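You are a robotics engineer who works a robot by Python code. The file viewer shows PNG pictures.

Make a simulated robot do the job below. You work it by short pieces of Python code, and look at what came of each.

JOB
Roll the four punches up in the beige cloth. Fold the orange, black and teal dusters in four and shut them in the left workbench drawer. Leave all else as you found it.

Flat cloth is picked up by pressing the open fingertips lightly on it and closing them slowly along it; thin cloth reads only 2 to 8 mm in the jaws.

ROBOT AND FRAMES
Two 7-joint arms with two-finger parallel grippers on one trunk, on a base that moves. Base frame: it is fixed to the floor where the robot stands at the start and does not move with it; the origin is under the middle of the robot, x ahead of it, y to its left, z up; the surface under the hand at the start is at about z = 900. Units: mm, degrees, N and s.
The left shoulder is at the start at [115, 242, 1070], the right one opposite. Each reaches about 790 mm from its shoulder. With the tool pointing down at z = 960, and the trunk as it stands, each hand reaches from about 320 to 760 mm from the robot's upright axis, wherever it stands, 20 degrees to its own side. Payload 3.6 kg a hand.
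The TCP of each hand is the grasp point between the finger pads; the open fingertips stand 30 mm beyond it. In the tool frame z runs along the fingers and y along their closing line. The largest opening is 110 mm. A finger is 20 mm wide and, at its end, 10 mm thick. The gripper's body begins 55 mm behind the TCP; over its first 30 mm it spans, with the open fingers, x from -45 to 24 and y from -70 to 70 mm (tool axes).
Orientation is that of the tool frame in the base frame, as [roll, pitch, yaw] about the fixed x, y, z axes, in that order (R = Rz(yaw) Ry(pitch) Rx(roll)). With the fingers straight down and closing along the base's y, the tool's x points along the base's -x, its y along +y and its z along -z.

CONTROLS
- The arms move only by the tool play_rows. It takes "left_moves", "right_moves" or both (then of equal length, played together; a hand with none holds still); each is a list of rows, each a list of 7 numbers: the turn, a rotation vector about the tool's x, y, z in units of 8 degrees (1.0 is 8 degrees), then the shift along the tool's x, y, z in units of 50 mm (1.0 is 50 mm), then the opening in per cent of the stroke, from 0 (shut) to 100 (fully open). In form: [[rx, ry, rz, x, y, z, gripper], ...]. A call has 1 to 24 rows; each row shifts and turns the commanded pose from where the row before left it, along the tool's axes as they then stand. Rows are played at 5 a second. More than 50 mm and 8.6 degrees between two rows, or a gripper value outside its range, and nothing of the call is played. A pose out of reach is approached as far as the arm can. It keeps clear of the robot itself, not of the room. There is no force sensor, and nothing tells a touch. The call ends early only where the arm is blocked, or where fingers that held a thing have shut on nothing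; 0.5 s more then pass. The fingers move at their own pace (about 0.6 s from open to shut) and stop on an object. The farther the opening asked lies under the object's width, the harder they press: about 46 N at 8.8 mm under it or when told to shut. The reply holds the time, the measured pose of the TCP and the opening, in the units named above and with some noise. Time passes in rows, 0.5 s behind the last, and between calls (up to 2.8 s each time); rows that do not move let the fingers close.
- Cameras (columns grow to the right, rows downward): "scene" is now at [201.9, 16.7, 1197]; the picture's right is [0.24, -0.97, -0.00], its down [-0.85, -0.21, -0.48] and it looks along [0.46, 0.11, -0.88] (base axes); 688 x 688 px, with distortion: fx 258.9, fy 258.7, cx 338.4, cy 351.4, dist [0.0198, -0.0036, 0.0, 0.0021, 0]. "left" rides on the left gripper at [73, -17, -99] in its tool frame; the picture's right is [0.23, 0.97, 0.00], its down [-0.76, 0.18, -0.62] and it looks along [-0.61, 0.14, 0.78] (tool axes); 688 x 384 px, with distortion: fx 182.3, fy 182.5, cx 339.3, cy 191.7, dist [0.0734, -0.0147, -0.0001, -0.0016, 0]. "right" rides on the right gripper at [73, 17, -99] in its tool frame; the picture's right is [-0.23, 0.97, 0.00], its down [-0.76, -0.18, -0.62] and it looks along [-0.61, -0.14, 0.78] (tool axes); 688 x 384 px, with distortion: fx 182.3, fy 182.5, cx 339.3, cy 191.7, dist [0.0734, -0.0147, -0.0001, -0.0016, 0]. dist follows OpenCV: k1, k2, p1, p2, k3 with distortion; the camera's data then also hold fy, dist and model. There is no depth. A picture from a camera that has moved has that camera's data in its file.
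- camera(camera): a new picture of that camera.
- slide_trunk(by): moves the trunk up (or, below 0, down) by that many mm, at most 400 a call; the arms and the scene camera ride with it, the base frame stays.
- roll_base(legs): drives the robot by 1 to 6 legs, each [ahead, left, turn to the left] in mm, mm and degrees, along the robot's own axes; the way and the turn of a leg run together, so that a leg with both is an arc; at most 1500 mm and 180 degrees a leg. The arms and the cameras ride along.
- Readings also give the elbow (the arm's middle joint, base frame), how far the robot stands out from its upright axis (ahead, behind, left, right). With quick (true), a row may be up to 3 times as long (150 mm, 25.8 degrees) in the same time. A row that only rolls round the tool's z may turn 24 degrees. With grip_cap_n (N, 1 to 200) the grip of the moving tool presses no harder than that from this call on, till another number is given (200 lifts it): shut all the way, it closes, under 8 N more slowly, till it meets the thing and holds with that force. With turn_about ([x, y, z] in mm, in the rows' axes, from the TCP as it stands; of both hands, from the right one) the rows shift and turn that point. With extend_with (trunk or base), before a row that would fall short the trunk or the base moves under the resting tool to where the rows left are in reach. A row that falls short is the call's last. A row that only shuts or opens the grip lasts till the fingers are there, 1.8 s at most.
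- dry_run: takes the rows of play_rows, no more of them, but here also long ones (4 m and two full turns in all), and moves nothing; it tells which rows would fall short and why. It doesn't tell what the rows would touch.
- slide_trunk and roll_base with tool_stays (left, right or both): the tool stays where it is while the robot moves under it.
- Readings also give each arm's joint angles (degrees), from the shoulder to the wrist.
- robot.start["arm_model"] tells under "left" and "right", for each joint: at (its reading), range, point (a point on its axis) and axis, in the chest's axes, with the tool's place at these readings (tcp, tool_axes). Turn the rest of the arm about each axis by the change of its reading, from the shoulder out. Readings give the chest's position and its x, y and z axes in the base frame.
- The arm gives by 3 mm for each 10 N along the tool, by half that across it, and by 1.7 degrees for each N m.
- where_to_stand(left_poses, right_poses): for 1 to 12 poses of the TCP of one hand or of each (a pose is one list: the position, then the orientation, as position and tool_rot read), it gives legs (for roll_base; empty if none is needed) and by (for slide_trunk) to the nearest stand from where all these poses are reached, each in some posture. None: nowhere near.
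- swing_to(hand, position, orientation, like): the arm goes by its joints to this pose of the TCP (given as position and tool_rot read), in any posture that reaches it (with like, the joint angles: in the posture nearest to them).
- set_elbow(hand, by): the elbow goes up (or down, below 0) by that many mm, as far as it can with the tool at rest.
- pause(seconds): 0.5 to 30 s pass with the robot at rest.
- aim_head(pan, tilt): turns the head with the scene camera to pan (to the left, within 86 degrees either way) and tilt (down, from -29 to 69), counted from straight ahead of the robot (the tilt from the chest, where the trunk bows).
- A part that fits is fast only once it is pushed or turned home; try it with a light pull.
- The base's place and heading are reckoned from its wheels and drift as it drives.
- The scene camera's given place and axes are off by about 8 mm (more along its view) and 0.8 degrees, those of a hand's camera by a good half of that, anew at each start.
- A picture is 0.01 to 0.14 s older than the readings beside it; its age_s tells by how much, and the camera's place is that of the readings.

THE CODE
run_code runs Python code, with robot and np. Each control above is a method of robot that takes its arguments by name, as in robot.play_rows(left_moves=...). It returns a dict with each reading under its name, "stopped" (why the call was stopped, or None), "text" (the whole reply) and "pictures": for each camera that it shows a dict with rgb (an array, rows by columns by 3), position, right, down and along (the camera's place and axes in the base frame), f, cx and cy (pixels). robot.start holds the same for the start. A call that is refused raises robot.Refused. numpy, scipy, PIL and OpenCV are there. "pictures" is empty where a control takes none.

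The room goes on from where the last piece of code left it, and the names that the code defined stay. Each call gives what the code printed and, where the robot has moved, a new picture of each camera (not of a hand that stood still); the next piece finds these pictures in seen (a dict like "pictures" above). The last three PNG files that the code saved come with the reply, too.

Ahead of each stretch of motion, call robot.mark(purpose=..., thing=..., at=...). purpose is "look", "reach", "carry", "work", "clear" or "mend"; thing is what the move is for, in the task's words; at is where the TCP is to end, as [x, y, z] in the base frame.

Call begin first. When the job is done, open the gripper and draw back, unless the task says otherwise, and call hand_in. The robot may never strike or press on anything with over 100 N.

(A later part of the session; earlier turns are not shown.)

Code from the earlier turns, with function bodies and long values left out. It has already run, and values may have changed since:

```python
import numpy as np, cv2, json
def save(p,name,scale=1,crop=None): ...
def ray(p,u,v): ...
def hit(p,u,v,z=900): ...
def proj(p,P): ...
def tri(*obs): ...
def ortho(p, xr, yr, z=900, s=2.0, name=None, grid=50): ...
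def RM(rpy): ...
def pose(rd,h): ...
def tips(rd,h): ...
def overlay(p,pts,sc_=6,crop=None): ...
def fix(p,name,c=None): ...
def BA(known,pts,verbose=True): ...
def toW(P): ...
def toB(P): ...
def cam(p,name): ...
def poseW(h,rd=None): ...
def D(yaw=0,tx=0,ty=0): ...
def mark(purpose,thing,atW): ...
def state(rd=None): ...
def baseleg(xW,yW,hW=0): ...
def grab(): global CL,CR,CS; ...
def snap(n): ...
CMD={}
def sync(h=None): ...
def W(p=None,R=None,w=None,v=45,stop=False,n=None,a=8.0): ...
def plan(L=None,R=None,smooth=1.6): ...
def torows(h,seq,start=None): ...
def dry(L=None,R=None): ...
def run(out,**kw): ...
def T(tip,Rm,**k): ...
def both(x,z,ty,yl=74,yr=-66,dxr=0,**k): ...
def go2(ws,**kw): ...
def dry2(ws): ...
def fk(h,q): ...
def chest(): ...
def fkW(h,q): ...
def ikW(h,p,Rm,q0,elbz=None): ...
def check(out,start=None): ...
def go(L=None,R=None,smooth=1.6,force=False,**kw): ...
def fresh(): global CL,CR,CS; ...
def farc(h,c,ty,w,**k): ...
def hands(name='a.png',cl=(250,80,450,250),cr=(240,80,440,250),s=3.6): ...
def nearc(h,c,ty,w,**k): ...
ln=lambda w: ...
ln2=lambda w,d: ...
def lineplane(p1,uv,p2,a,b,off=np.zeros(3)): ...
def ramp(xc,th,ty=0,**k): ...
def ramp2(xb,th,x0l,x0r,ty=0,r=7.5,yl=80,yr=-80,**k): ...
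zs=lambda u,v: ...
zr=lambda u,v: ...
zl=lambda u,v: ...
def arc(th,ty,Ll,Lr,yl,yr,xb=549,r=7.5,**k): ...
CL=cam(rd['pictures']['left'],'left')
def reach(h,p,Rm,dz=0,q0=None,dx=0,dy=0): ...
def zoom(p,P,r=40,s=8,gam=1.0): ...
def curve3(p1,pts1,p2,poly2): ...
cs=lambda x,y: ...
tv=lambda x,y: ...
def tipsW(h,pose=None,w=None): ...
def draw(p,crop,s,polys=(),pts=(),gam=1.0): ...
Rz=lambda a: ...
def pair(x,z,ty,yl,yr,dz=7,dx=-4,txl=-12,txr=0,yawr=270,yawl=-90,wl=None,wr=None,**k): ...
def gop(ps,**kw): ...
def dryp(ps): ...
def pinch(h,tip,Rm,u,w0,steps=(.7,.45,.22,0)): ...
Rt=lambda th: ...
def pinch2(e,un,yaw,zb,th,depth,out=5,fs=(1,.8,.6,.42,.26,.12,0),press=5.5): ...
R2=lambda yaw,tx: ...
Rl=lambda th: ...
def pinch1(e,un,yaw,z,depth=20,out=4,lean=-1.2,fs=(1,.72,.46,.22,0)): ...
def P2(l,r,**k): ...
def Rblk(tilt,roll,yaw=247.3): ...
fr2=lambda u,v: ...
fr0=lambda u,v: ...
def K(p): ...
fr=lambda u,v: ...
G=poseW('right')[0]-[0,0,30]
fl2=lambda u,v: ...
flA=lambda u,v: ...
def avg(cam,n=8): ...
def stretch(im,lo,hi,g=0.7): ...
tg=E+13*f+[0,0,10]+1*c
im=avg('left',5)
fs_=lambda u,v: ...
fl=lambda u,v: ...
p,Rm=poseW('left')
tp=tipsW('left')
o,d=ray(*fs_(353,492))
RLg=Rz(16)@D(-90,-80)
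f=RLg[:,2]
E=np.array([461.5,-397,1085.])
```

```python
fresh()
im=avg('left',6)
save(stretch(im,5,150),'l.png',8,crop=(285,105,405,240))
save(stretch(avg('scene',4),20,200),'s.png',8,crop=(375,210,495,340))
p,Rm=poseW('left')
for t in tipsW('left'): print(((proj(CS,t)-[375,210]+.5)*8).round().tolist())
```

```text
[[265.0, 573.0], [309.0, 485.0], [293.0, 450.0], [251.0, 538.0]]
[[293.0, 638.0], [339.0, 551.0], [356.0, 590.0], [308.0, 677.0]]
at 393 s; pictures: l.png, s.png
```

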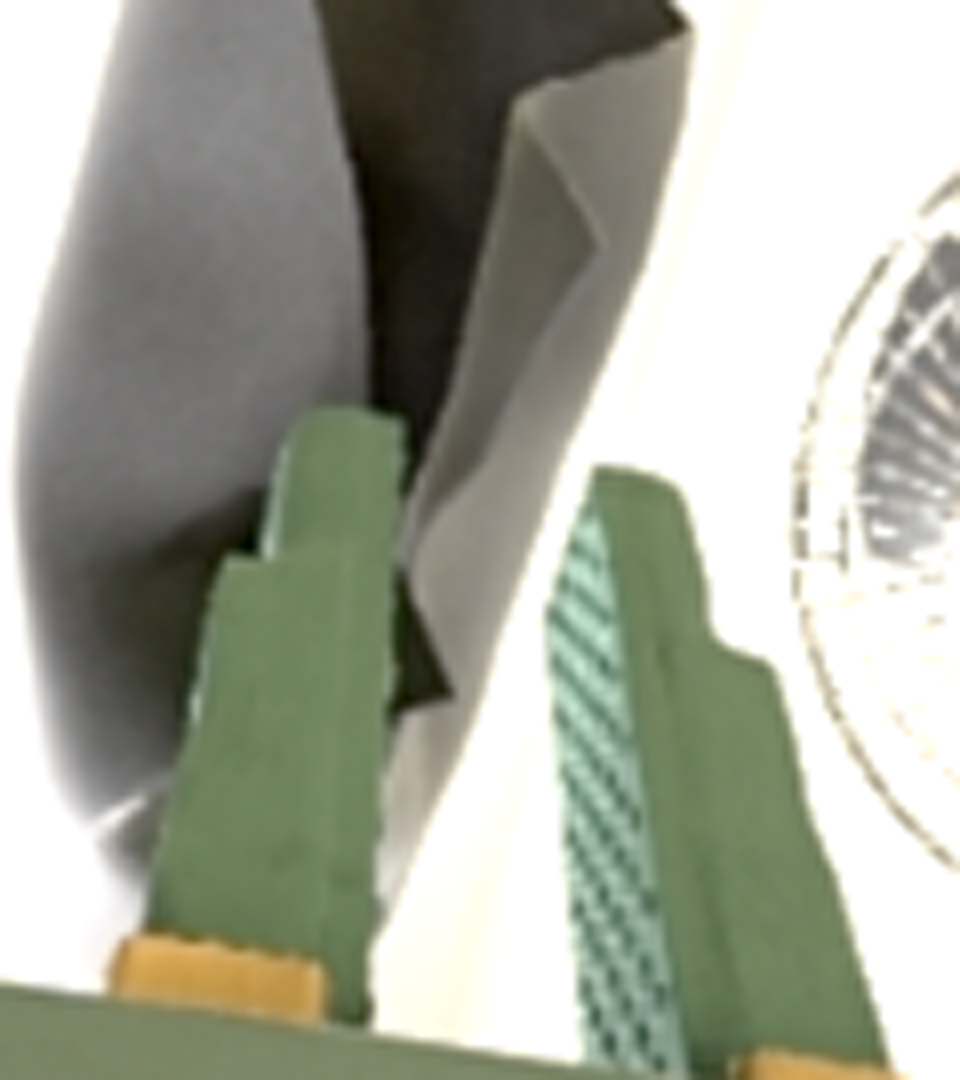

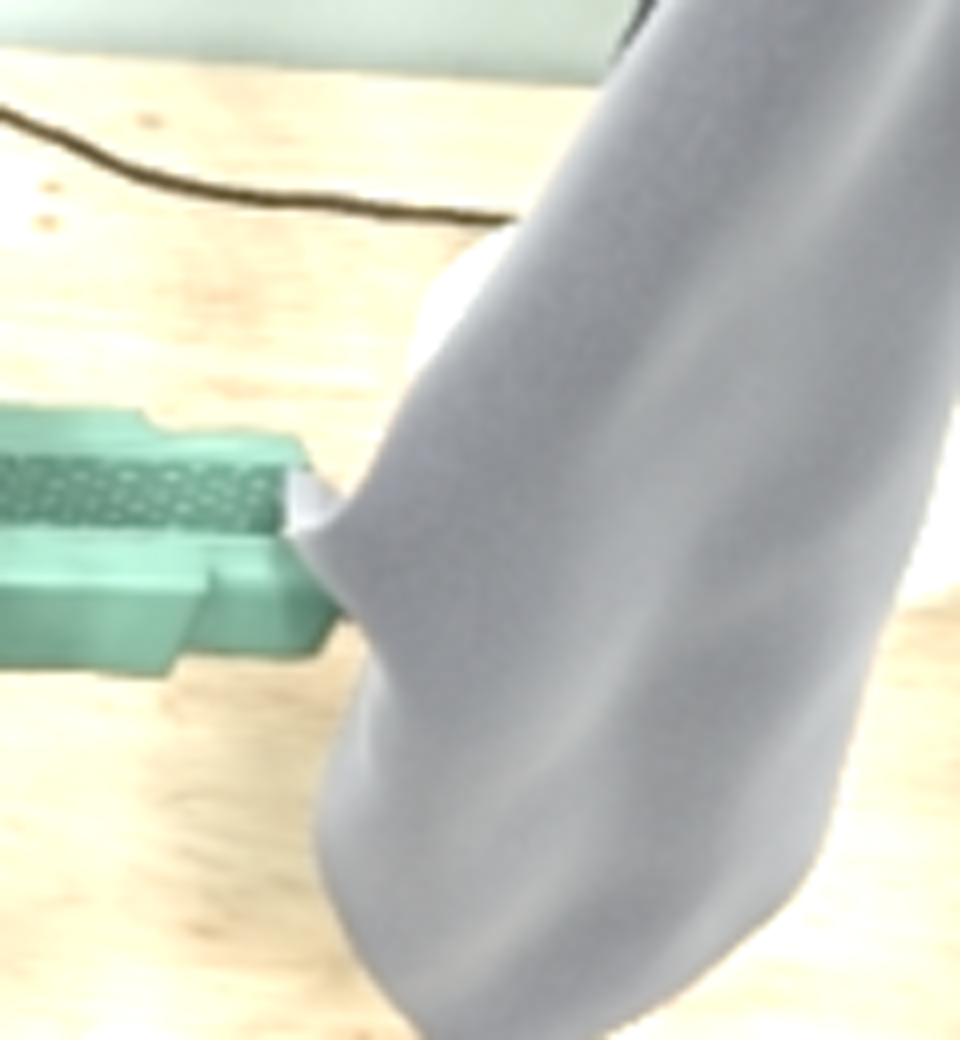

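```python
fs_=lambda u,v:(CS,375+(u-4)/8-.5,210+(v+16)/8-.5); fl=lambda u,v:(CL,285+u/8-.5,105+v/8-.5)
for s in ((287,470),(288,535),(305,468)):
    for l in ((450,697),(90,830),(400,715)):
        X,res=tri(fs_(*s),fl(*l)); print(s,l,X,res,(Rm.T@(X-p)).round(1),np.linalg.norm(X-G).round())
save(stretch(avg('right',6),10,200),'r.png',6,crop=(285,15,425,190))
save(stretch(avg('left',10),0,90),'l.png',14,crop=(290,150,360,235))
save(stretch(avg('scene',10),40,230),'s.png',20,crop=(395,255,440,300))
```

```text
(287, 470) (450, 697) [ 456.1 -375.7 1112.4] [0.4, 0.4] [-14.9   1.2  20.5] 213.0
(287, 470) (90, 830) [ 424.1 -373.1 1132.1] [5.2, 5.2] [-32.4 -28.8   5.9] 196.0
(287, 470) (400, 715) [ 451.5 -375.4 1115.3] [1.1, 1.1] [-17.5  -3.2  18.5] 210.0
(288, 535) (450, 697) [ 451.5 -374.8 1107.4] [4.6, 4.6] [-9.6 -3.  19.3] 218.0
(288, 535) (90, 830) [ 420.9 -372.5 1127.1] [0.6, 0.6] [-27.2 -31.7   5.3] 202.0
(288, 535) (400, 715) [ 447.2 -374.5 1110.2] [3.8, 3.8] [-12.1  -7.1  17.4] 215.0
(305, 468) (450, 697) [ 456.7 -378.3 1113.3] [0.3, 0.3] [-16.3   1.   23. ] 211.0
(305, 468) (90, 830) [ 424.1 -375.4 1133.3] [4.7, 4.7] [-34.  -29.4   7.8] 195.0
(305, 468) (400, 715) [ 452.1 -378.  1116.2] [0.5, 0.5] [-18.9  -3.3  21. ] 209.0
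at 393 s; pictures: r.png, l.png, s.png
```

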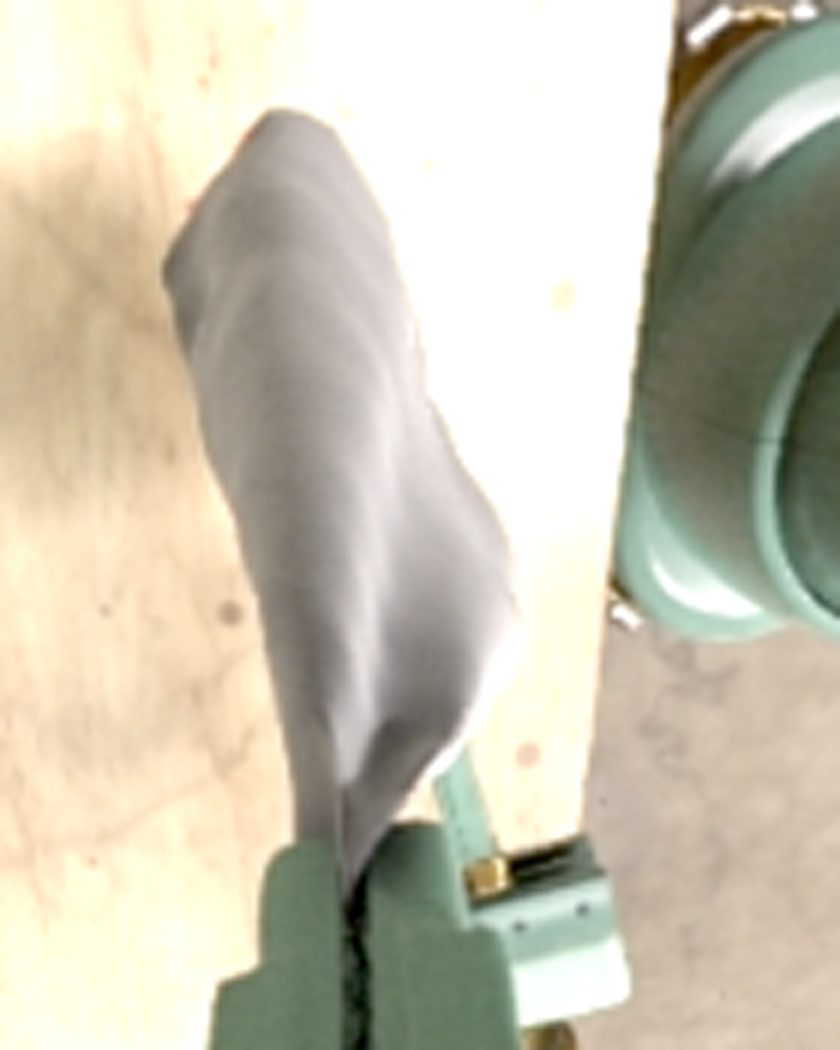

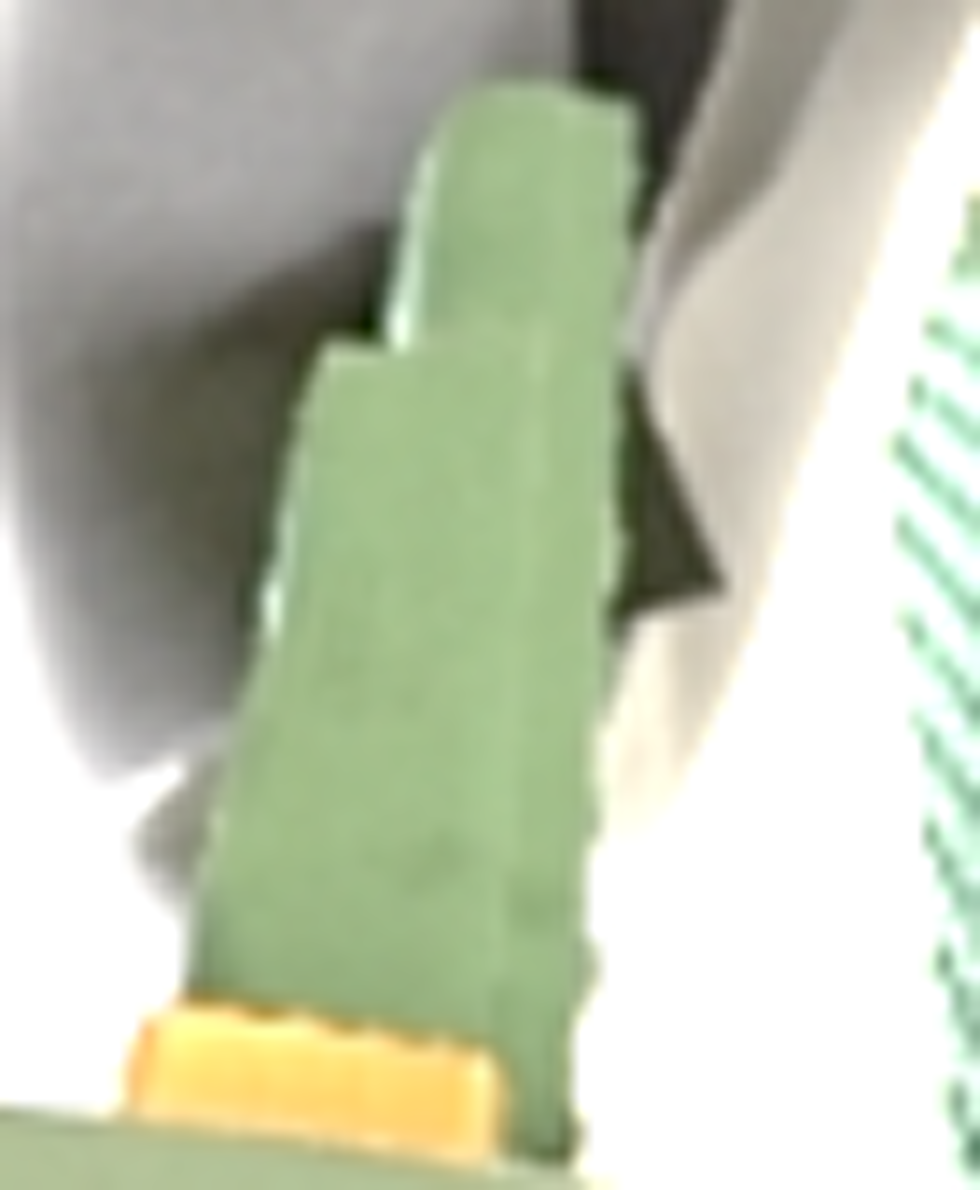

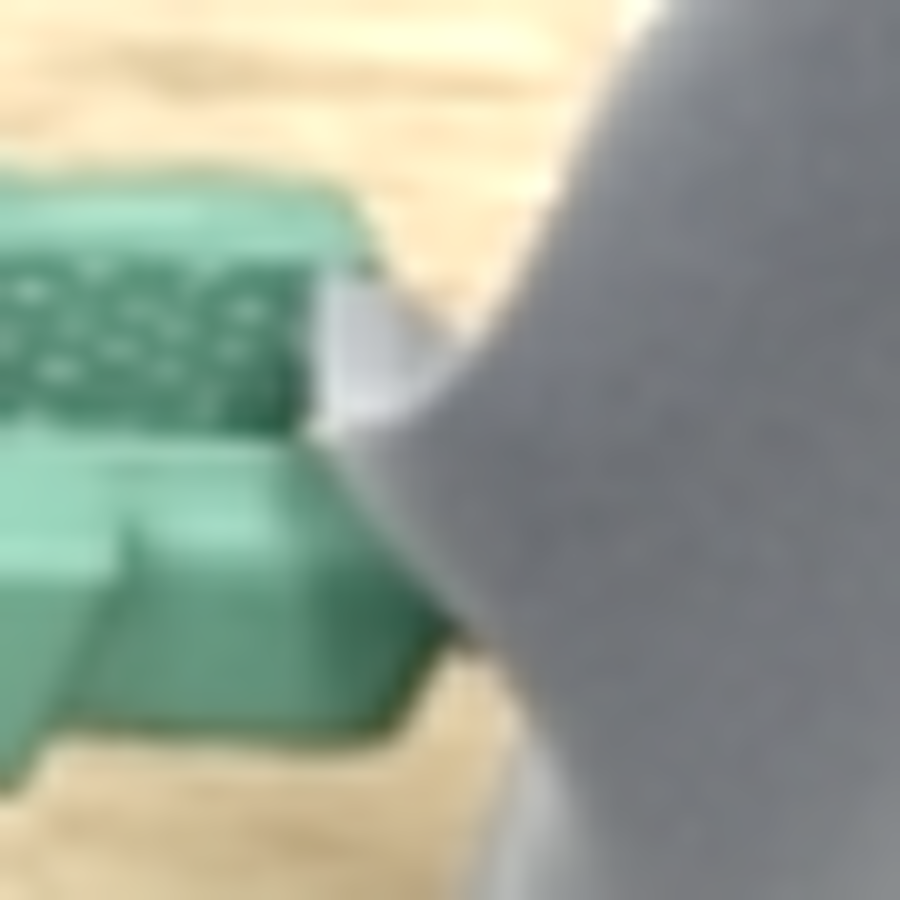

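```python
tnow=CMD['left'][0]+30*f
mark('mend','black duster second corner',tnow-62*f+[0,0,-18])
go(L=[T(tnow-12*f+[0,0,-12],RLg,w=20,v=9),T(tnow-32*f+[0,0,-20],RLg,w=22,v=11)])
robot.pause(seconds=1.5)
fresh()
save(stretch(avg('left',6),5,150),'l.png',7,crop=(265,85,405,240))
save(stretch(avg('scene',4),20,200),'s.png',8,crop=(375,210,495,340))
```

```text
left [ 440.7 -323.5 1086.4] err [ 0.3 -0.4 -0.1] rot 0.1 w 22.1 rows 4 q [46, 40, -51, 122, 87, -36, -9]
at 396 s; pictures: scene, left, l.png, s.png
```

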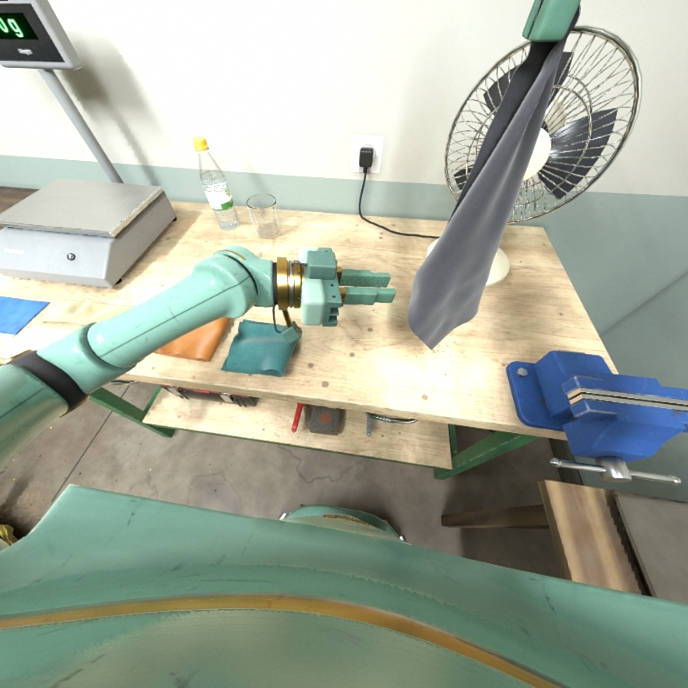

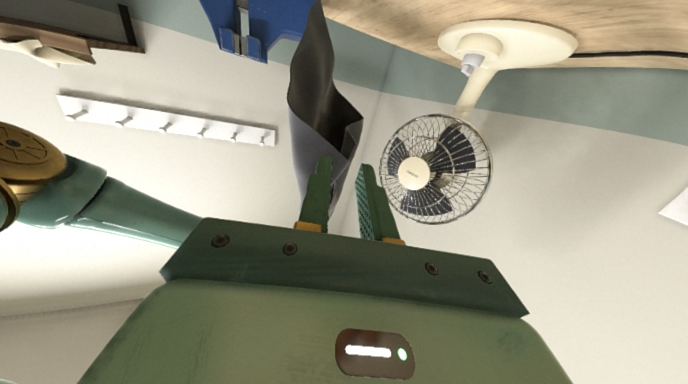

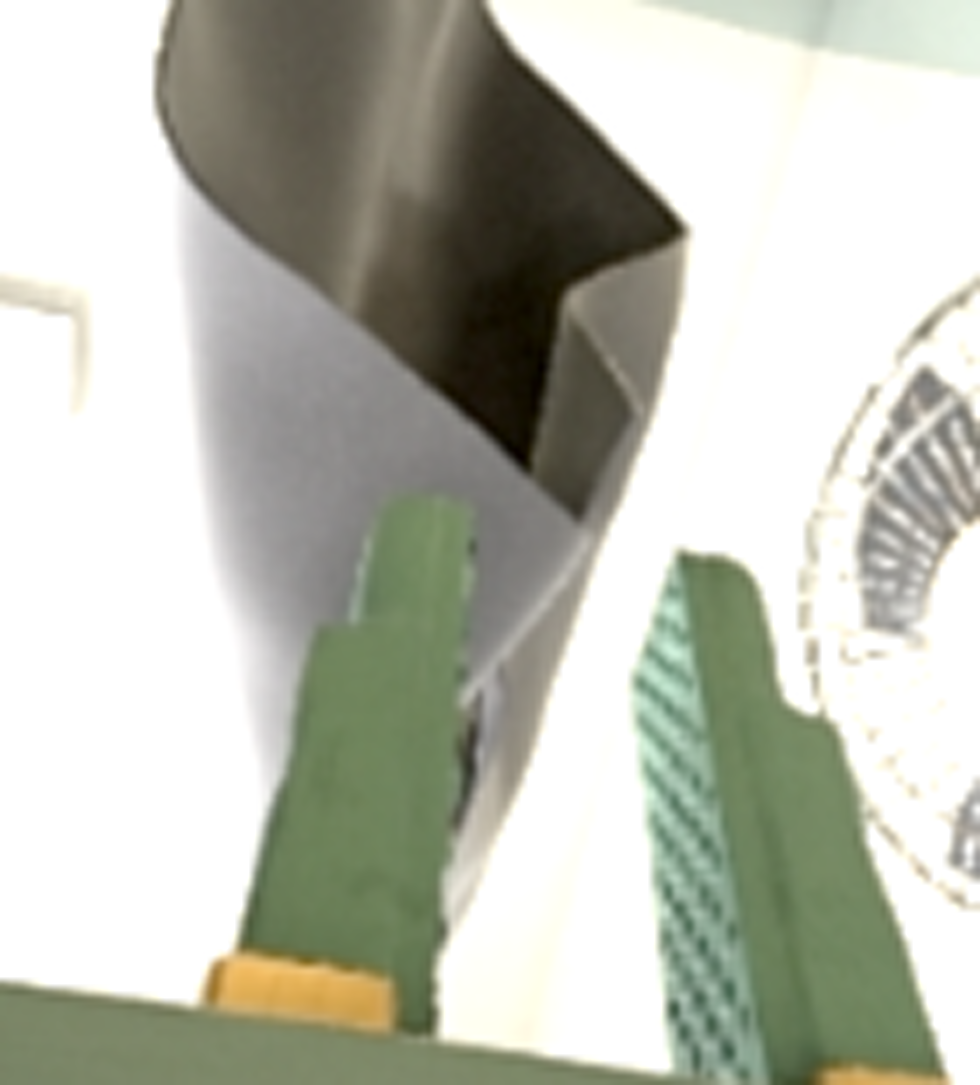

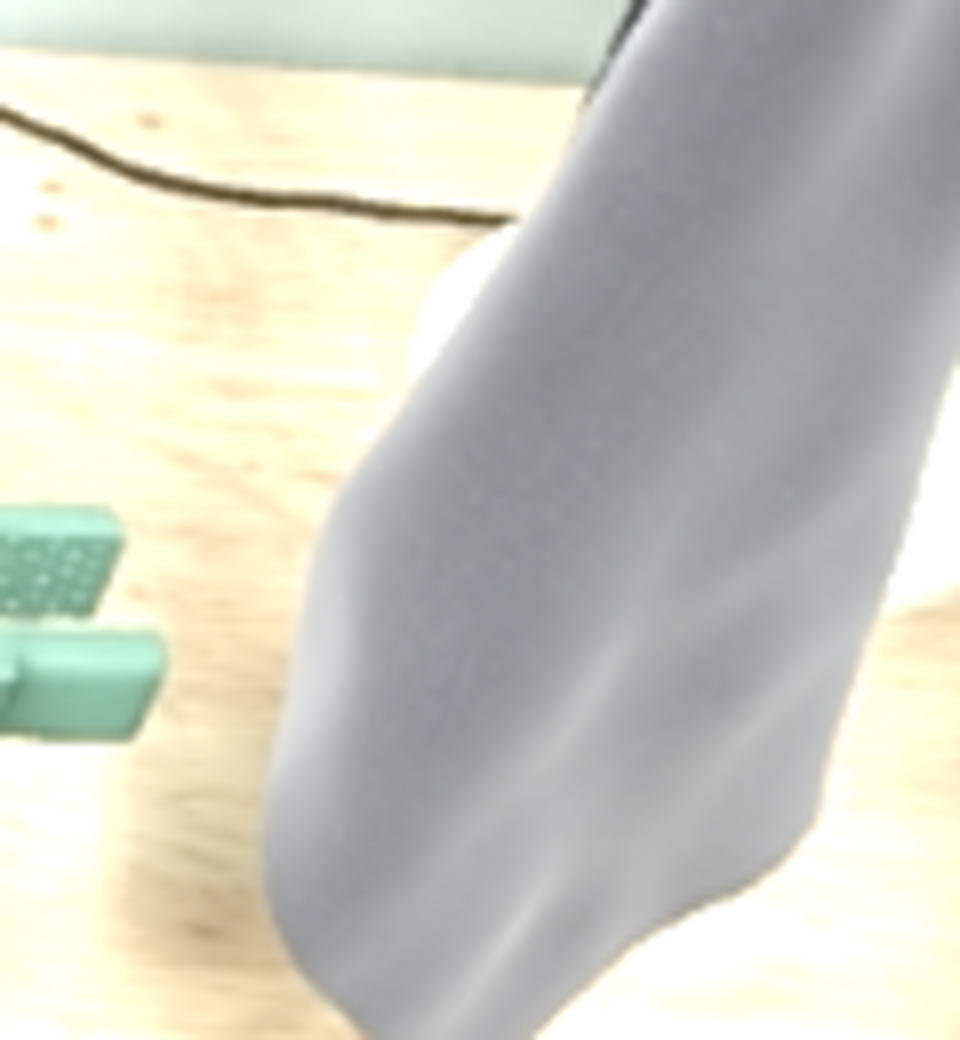

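```python
BL4=(CS,CL,CR); obsF=(CL,265+590/7-.5,85+530/7-.5)
pr=CMD['right'][0]; Rr=CMD['right'][1]
mark('reach','black duster second corner',[430,-385,1090])
go(L=[T([438,-345,1083],Rz(10)@D(-90,-80),w=24),T([430,-338,1085],Rz(4)@D(-90,-80),w=24),T([428,-338,1085],Rz(2)@D(-90,-80),w=24)],
   R=[W(pr,Rz(15)@Rr,a=6),W(pr,Rz(80)@Rr,a=8),W(pr,Rz(92)@Rr,a=5)])
robot.pause(seconds=1.5)
```

```text
left [ 427.  -309.4 1090.4] err [-0.  -1.   0.2] rot 0.1 w 22.1 rows 13 q [48, 40, -48, 116, 121, -48, -34]
right [ 454.3 -420.8 1349.8] err [-0.1 -0.5  0. ] rot 0.3 w 1.9 rows 13 q [144, 16, -104, 71, -96, 133, -6]
at 401 s; pictures: scene, right, left
```

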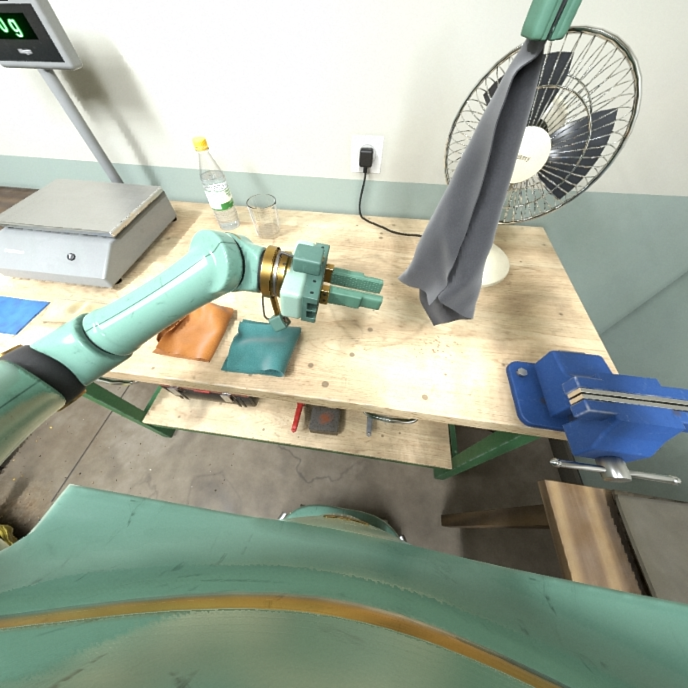

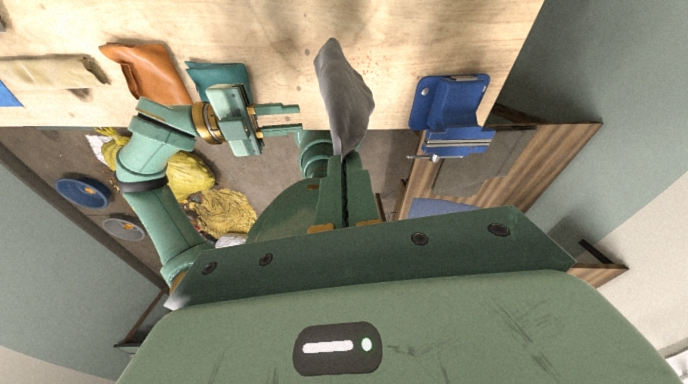

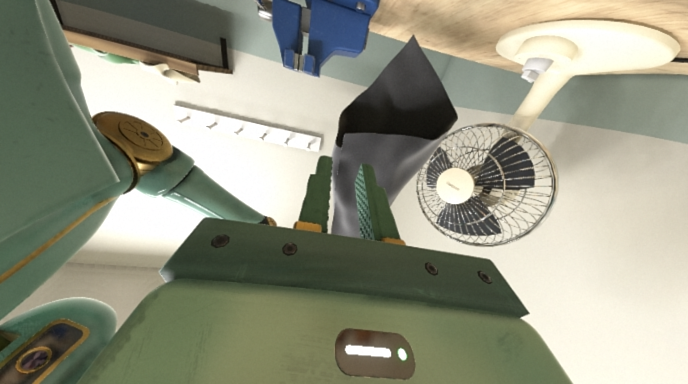

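```python
fresh()
save(stretch(avg('left',6),5,150),'l.png',7,crop=(265,65,425,240))
save(stretch(avg('scene',4),20,200),'s.png',8,crop=(385,210,515,350))
save(stretch(avg('right',4),10,200),'r.png',6,crop=(285,15,445,190))
```

```text
at 401 s; pictures: l.png, s.png, r.png
```

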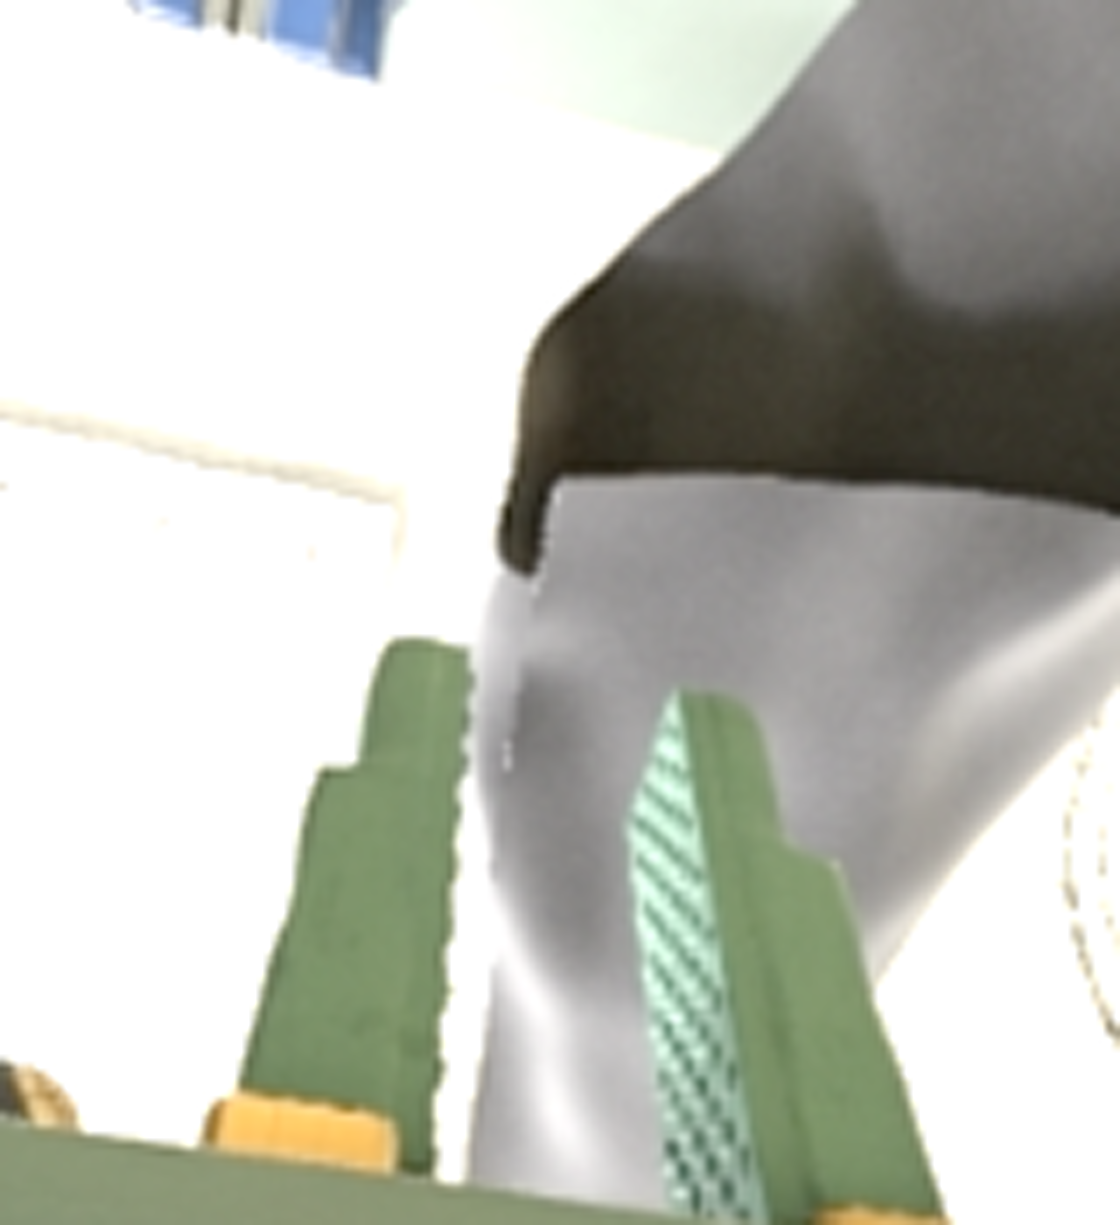

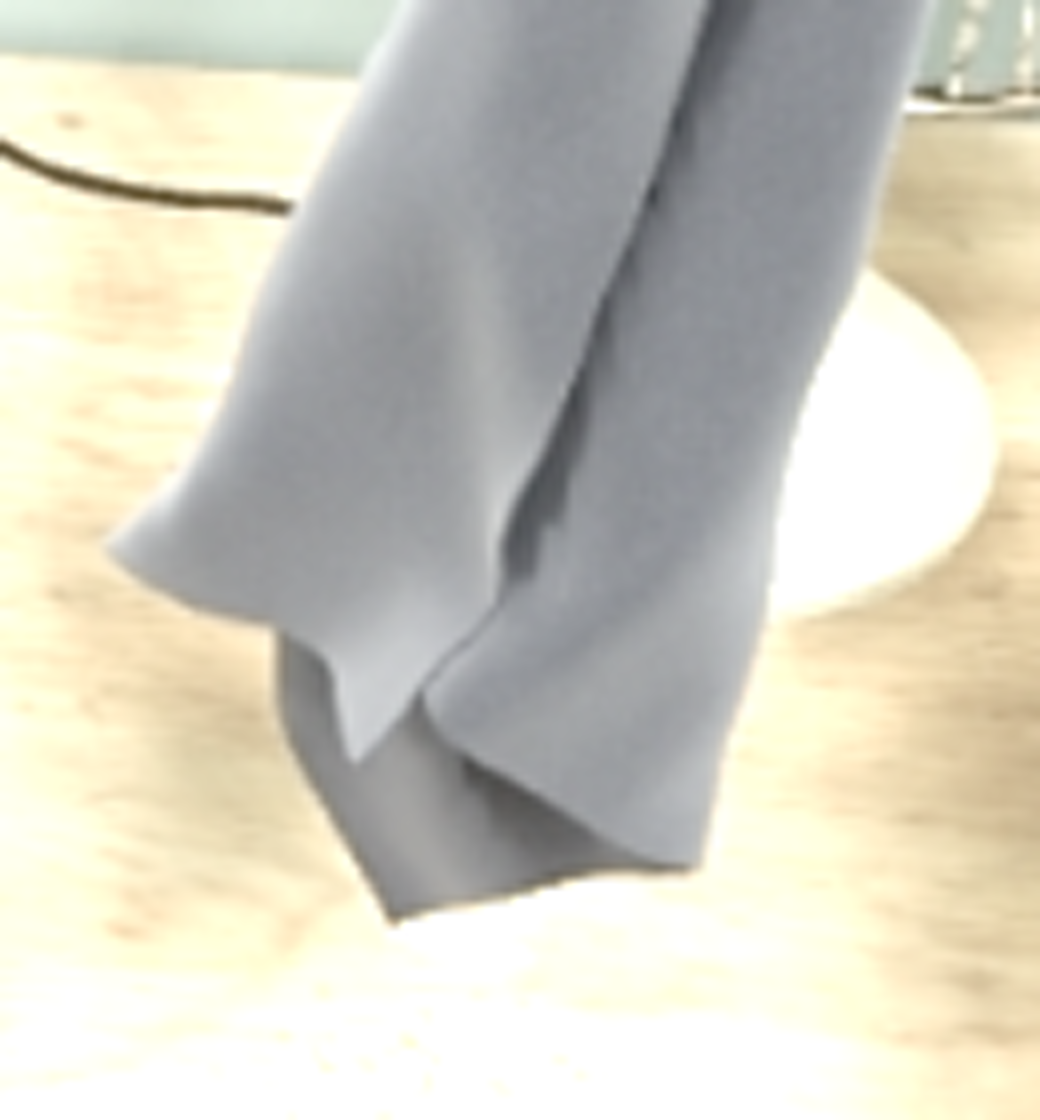

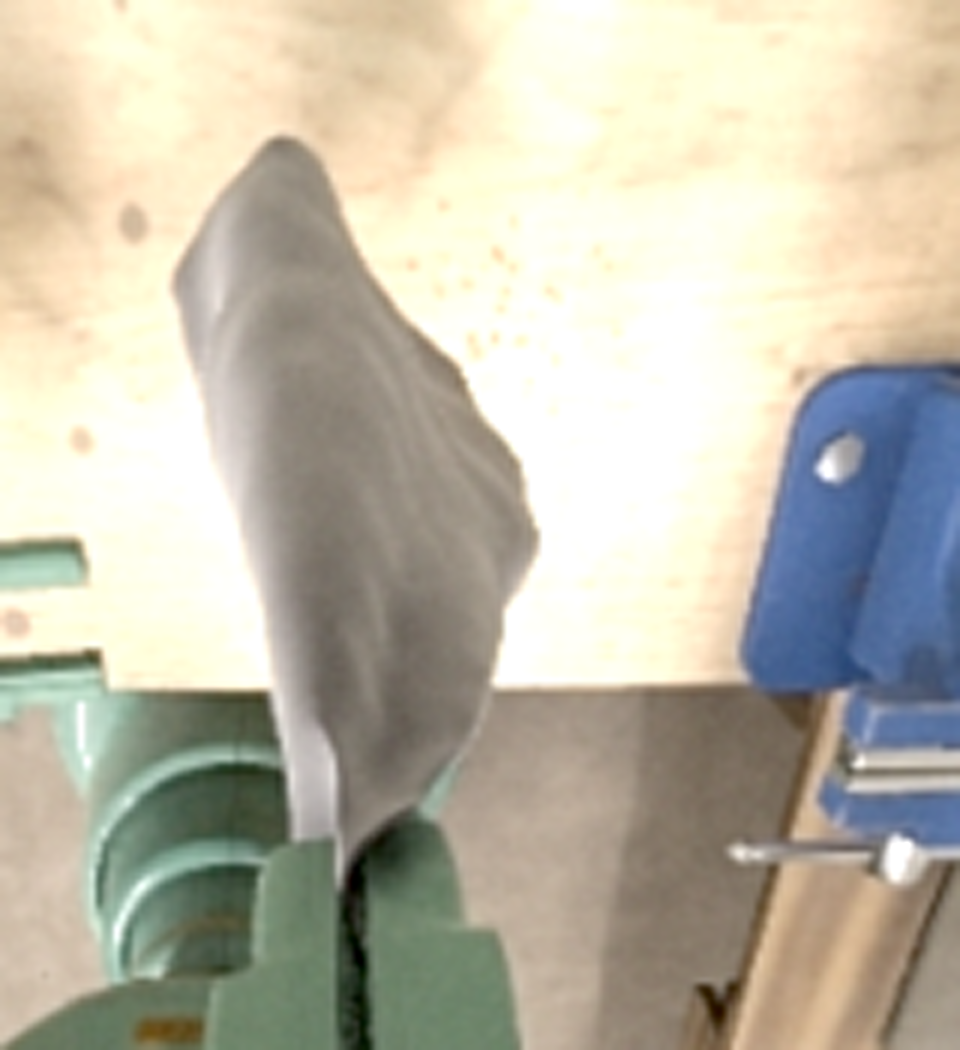

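```python
BL5=(CS,CL,CR)
fs_=lambda u,v:(CS,385+(u-4)/8-.5,210+(v+16)/8-.5); fl=lambda u,v:(CL,265+u/7-.5,65+v/7-.5)
G=poseW('right')[0]-[0,0,30]
for nm,s,ls in (('c1',(355,762),[(555,478),(530,590),(510,560)]),('c2',(420,695),[(555,478),(535,575),(500,550),(480,660),(510,760)]),('k',(330,665),[(555,478),(650,475),(800,475)]),('rf',(700,868),[(510,560),(530,370)])):
    for l in ls:
        X,res=tri(fs_(*s),fl(*l)); print(nm,l,X,res,np.linalg.norm(X-G).round())
print(tri(fs_(105,548),(CL,457,120)),tri(fs_(395,922),(CL,414,35)))
polyL=[fl(*q)[1:] for q in [(555,478),(545,530),(535,590),(520,660),(508,760),(500,900),(480,1100)]]
print(curve3(CS,[fs_(*q)[1:] for q in [(380,735),(420,690),(470,630),(497,590),(505,540),(550,430),(600,300)]],CL,polyL).round(1))
polyL=[fl(*q)[1:] for q in [(555,478),(650,475),(800,475),(950,488),(1120,512)]]+[(445,133),(457,120)]
print(curve3(CS,[fs_(*q)[1:] for q in [(345,730),(335,680),(310,645),(280,625),(200,608),(130,570)]],CL,polyL).round(1))
```

```text
c1 (555, 478) [ 431.  -411.8 1070.2] [0.9, 0.9] 251.0
c1 (530, 590) [ 425.9 -407.4 1083.2] [5.0, 5.0] 239.0
c1 (510, 560) [ 423.9 -408.2 1081.3] [2.1, 2.1] 241.0
c2 (555, 478) [ 436.2 -422.2 1076. ] [6.3, 6.3] 244.0
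c2 (535, 575) [ 431.8 -418.2 1087.5] [0.7, 0.7] 233.0
c2 (500, 550) [ 427.5 -418.3 1087. ] [4.1, 4.1] 234.0
c2 (480, 660) [ 422.6 -413.4 1100.1] [2.5, 2.5] 222.0
c2 (510, 760) [ 424.6 -408.9 1109. ] [10.9, 10.9] 213.0
k (555, 478) [ 436.7 -406.4 1075.8] [9.9, 9.9] 245.0
k (650, 475) [ 448.9 -408.5 1069.9] [6.0, 6.0] 250.0
k (800, 475) [ 468.3 -411.1 1060.9] [0.6, 0.6] 259.0
rf (510, 560) [ 419.3 -463.2 1086.5] [14.9, 14.9] 240.0
rf (530, 370) [ 427.  -476.  1060.5] [2.2, 2.2] 266.0
(array([ 524.2, -371.6, 1034.3]), [2.2, 2.2]) (array([ 486.3, -452.7,  966.5]), [0.5, 0.5])
[[ 430.7 -413.7 1079.     0.1]
 [ 431.7 -417.4 1089.7    0. ]
 [ 432.3 -421.5 1103.5    0.2]
 [ 433.3 -423.2 1111.7    0.1]
 [ 433.9 -421.3 1121.5    0.2]
 [ 436.8 -421.7 1140.8    0. ]
 [ 439.4 -421.5 1161.8    0.3]]
[[ 444.2 -411.6 1066.4    0.1]
 [ 461.2 -411.3 1062.8    0.2]
 [ 473.5 -407.7 1060.     0.2]
 [ 479.9 -402.3 1058.7    0.2]
 [ 486.4 -387.2 1055.5    0.3]
 [ 499.1 -373.3 1052.7    0.2]]
at 401 s; pictures: none, as the robot has not moved
```

```python
pr=CMD['right'][0]; Rr=CMD['right'][1]
c1=G+Rz(-54)@(np.array([431,-411.8,1070.2])-G); print(c1)
RLg=Rz(27)@D(-90,-82); f=RLg[:,2]; c=RLg[:,1]
mark('reach','black duster second corner',c1-12*f)
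go(L=[T([428,-346,1080],Rz(6)@D(-90,-80),w=20),T([432,-362,1074],Rz(23)@D(-90,-82),w=17),T(c1-30*f+[0,0,-2],RLg,w=17)],
   R=[W(pr,Rz(-8)@Rr,a=4),W(pr,Rz(-46)@Rr,a=5.5),W(pr,Rz(-54)@Rr,a=3.5)])
robot.pause(seconds=1.5)
```

```text
[ 447.9 -396.7 1070.2]
left [ 420.8 -344.3 1076.8] err [-0.2 -0.6  0.2] rot 0.3 w 16.1 rows 12 q [33, 31, -46, 130, 52, -43, 16]
right [ 454.2 -421.  1349.8] err [-0.2 -0.6  0. ] rot 0.1 w 1.9 rows 12 q [142, 16, -101, 71, -101, 136, 46]
at 405 s; pictures: scene, right, left
```

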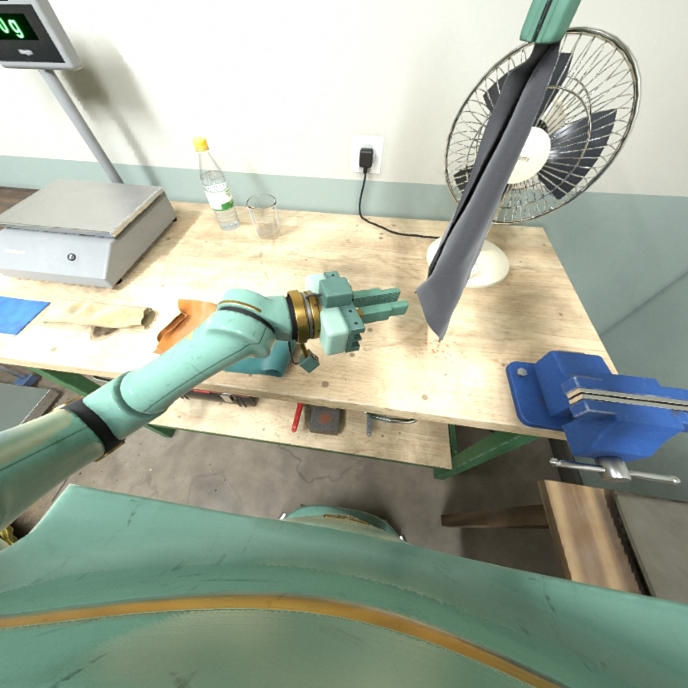

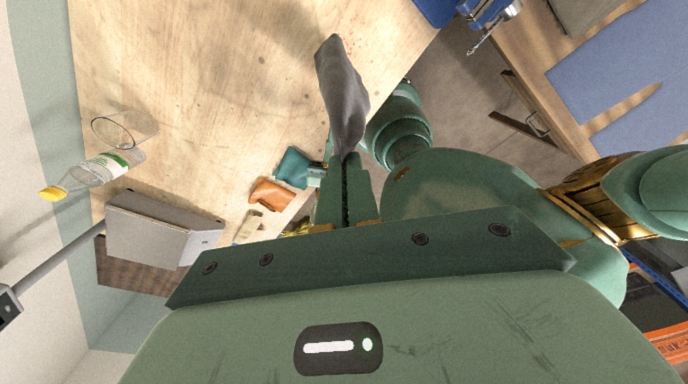

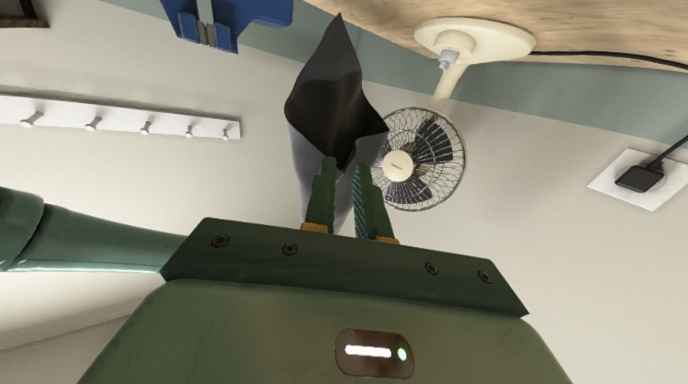

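```python
fresh()
save(stretch(avg('left',6),5,150),'l.png',7,crop=(265,65,425,240))
save(stretch(avg('scene',4),20,200),'s.png',8,crop=(385,220,515,360))
for t in tipsW('left'): print(((proj(CS,t)-[385,220]+.5)*8).round().tolist())
print(((proj(CS,c1[None])-[385,220]+.5)*8).round(),((proj(CL,c1[None])-[265,65]+.5)*7).round())
```

```text
[[91.0, 670.0], [125.0, 590.0], [101.0, 554.0], [69.0, 634.0]]
[[129.0, 729.0], [165.0, 650.0], [190.0, 688.0], [153.0, 767.0]]
[[264. 631.]] [[557. 638.]]
at 405 s; pictures: l.png, s.png
```

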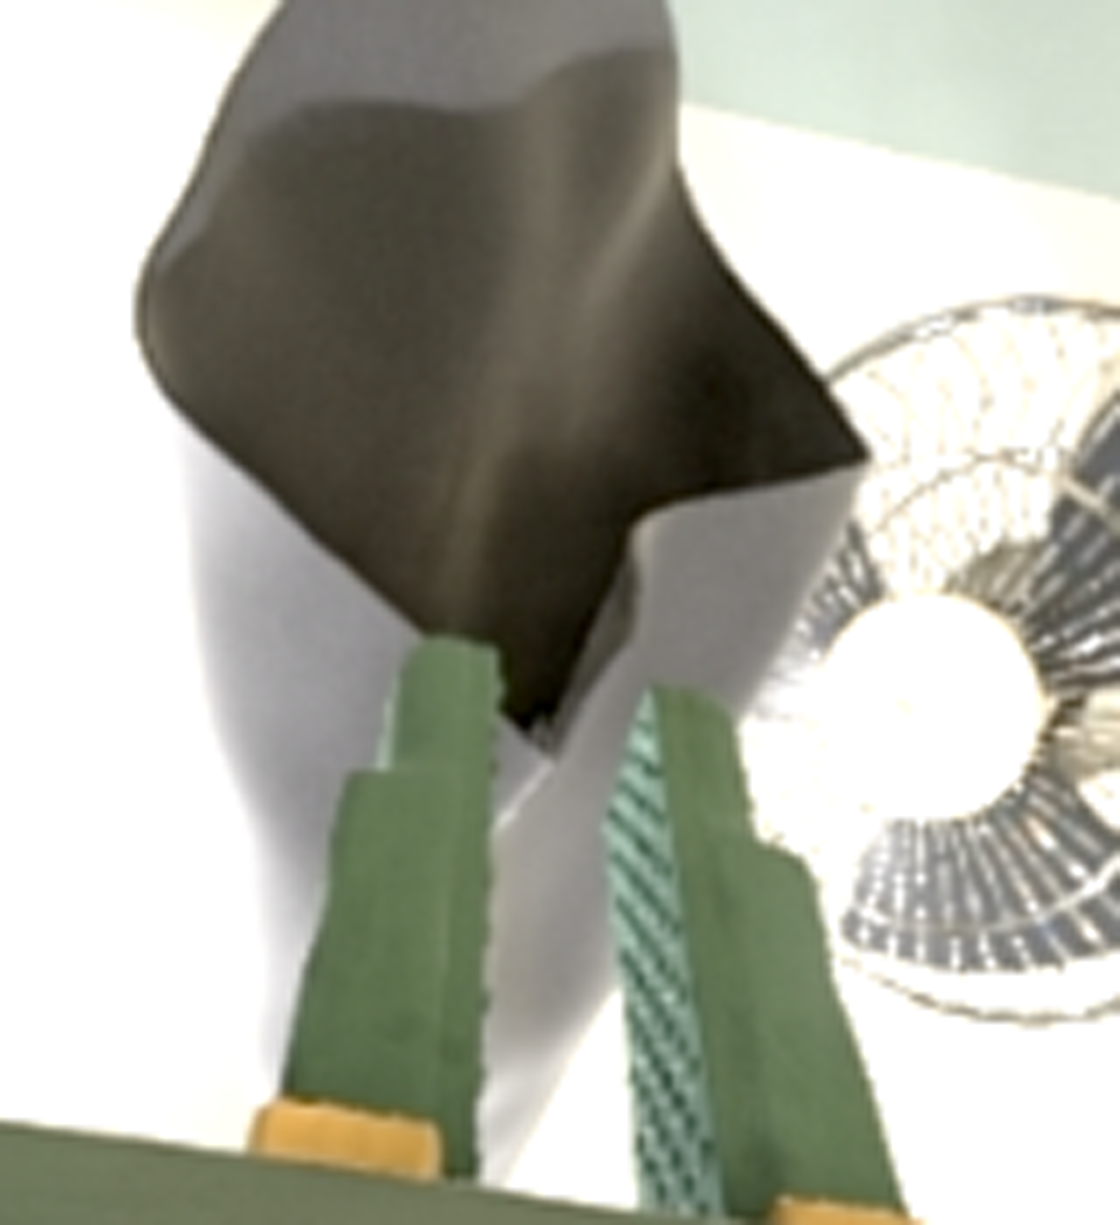

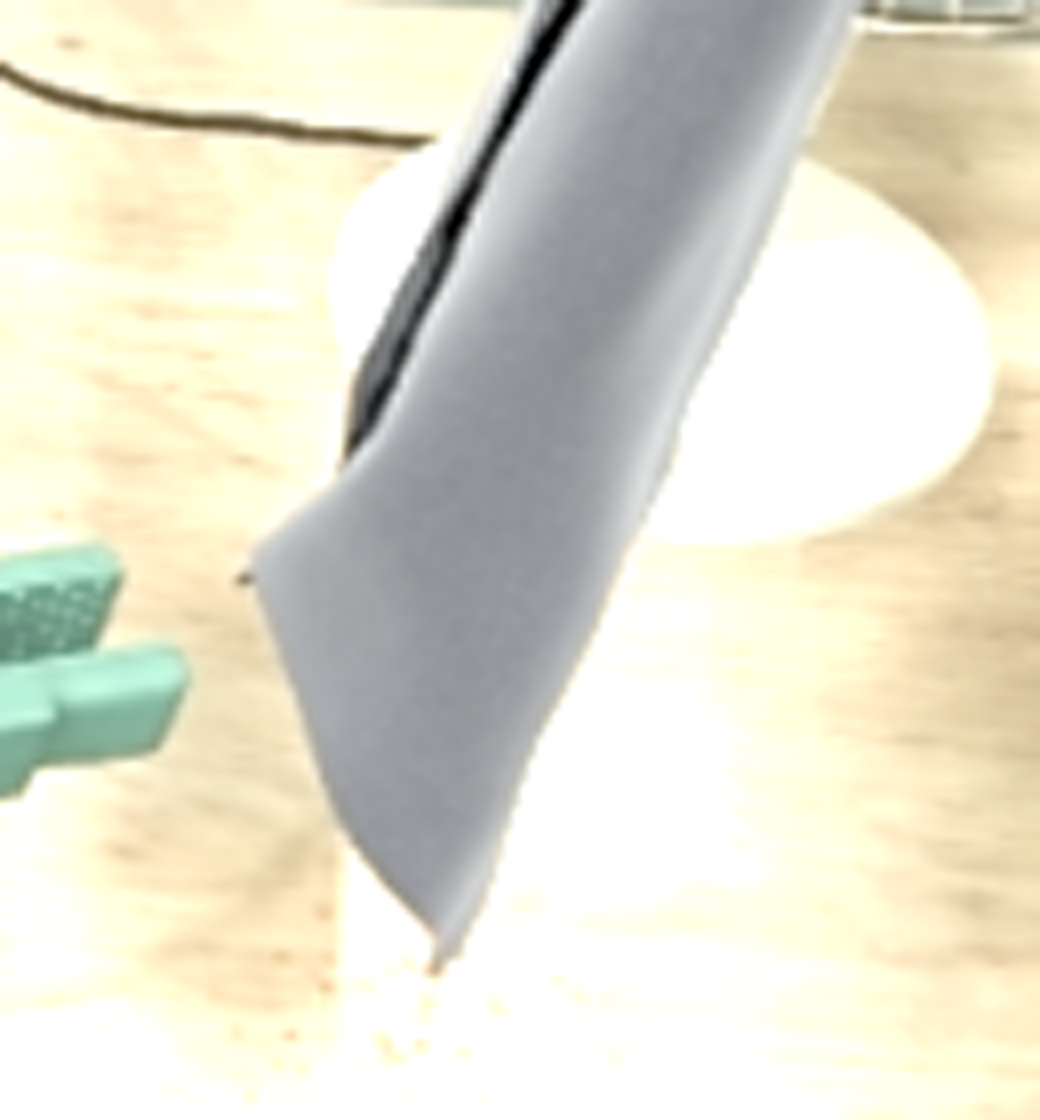

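```python
fs_=lambda u,v:(CS,385+(u-8)/8-.5,220+(v+16)/8-.5); fl=lambda u,v:(CL,265+u/7-.5,65+v/7-.5)
p,Rm=poseW('left')
for s in ((235,580),(252,558),(258,580)):
    for l in ((540,722),(555,760),(500,825),(635,520)):
        X,res=tri(fs_(*s),fl(*l)); print(s,l,X,res,(Rm.T@(X-p)).round(1),np.linalg.norm(X-G).round())
save(stretch(avg('left',12),0,80),'l.png',18,crop=(322,130,372,195))
save(stretch(avg('scene',12),30,220),'s.png',20,crop=(402,260,452,315))
```

```text
(235, 580) (540, 722) [ 444.3 -388.3 1079.8] [1.5, 1.5] [-9.9  1.  49. ] 242.0
(235, 580) (555, 760) [ 444.2 -386.3 1082.4] [1.0, 1.0] [-12.2   1.8  46.8] 240.0
(235, 580) (500, 825) [ 436.1 -384.2 1090.3] [1.4, 1.4] [-19.3  -4.4  40.2] 233.0
(235, 580) (635, 520) [ 462.  -395.9 1058.1] [6.6, 6.6] [ 9.6 13.2 66.7] 263.0
(252, 558) (540, 722) [ 447.2 -391.3 1082. ] [2.4, 2.4] [-12.6   2.2  52.6] 240.0
(252, 558) (555, 760) [ 447.1 -389.3 1084.7] [0.2, 0.2] [-15.    3.   50.4] 237.0
(252, 558) (500, 825) [ 438.7 -387.  1092.7] [0.7, 0.7] [-22.2  -3.4  43.5] 230.0
(252, 558) (635, 520) [ 465.5 -399.3 1059.8] [7.6, 7.6] [ 7.3 14.7 71. ] 261.0
(258, 580) (540, 722) [ 445.4 -391.7 1080.5] [0.4, 0.4] [-11.1   0.4  52.4] 241.0
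(258, 580) (555, 760) [ 445.2 -389.6 1083.2] [2.2, 2.2] [-13.5   1.2  50. ] 239.0
(258, 580) (500, 825) [ 436.9 -387.3 1091.2] [2.6, 2.6] [-20.6  -5.1  43.1] 232.0
(258, 580) (635, 520) [ 463.6 -399.8 1058.4] [5.5, 5.5] [ 8.7 12.8 70.8] 262.0
at 405 s; pictures: l.png, s.png
```

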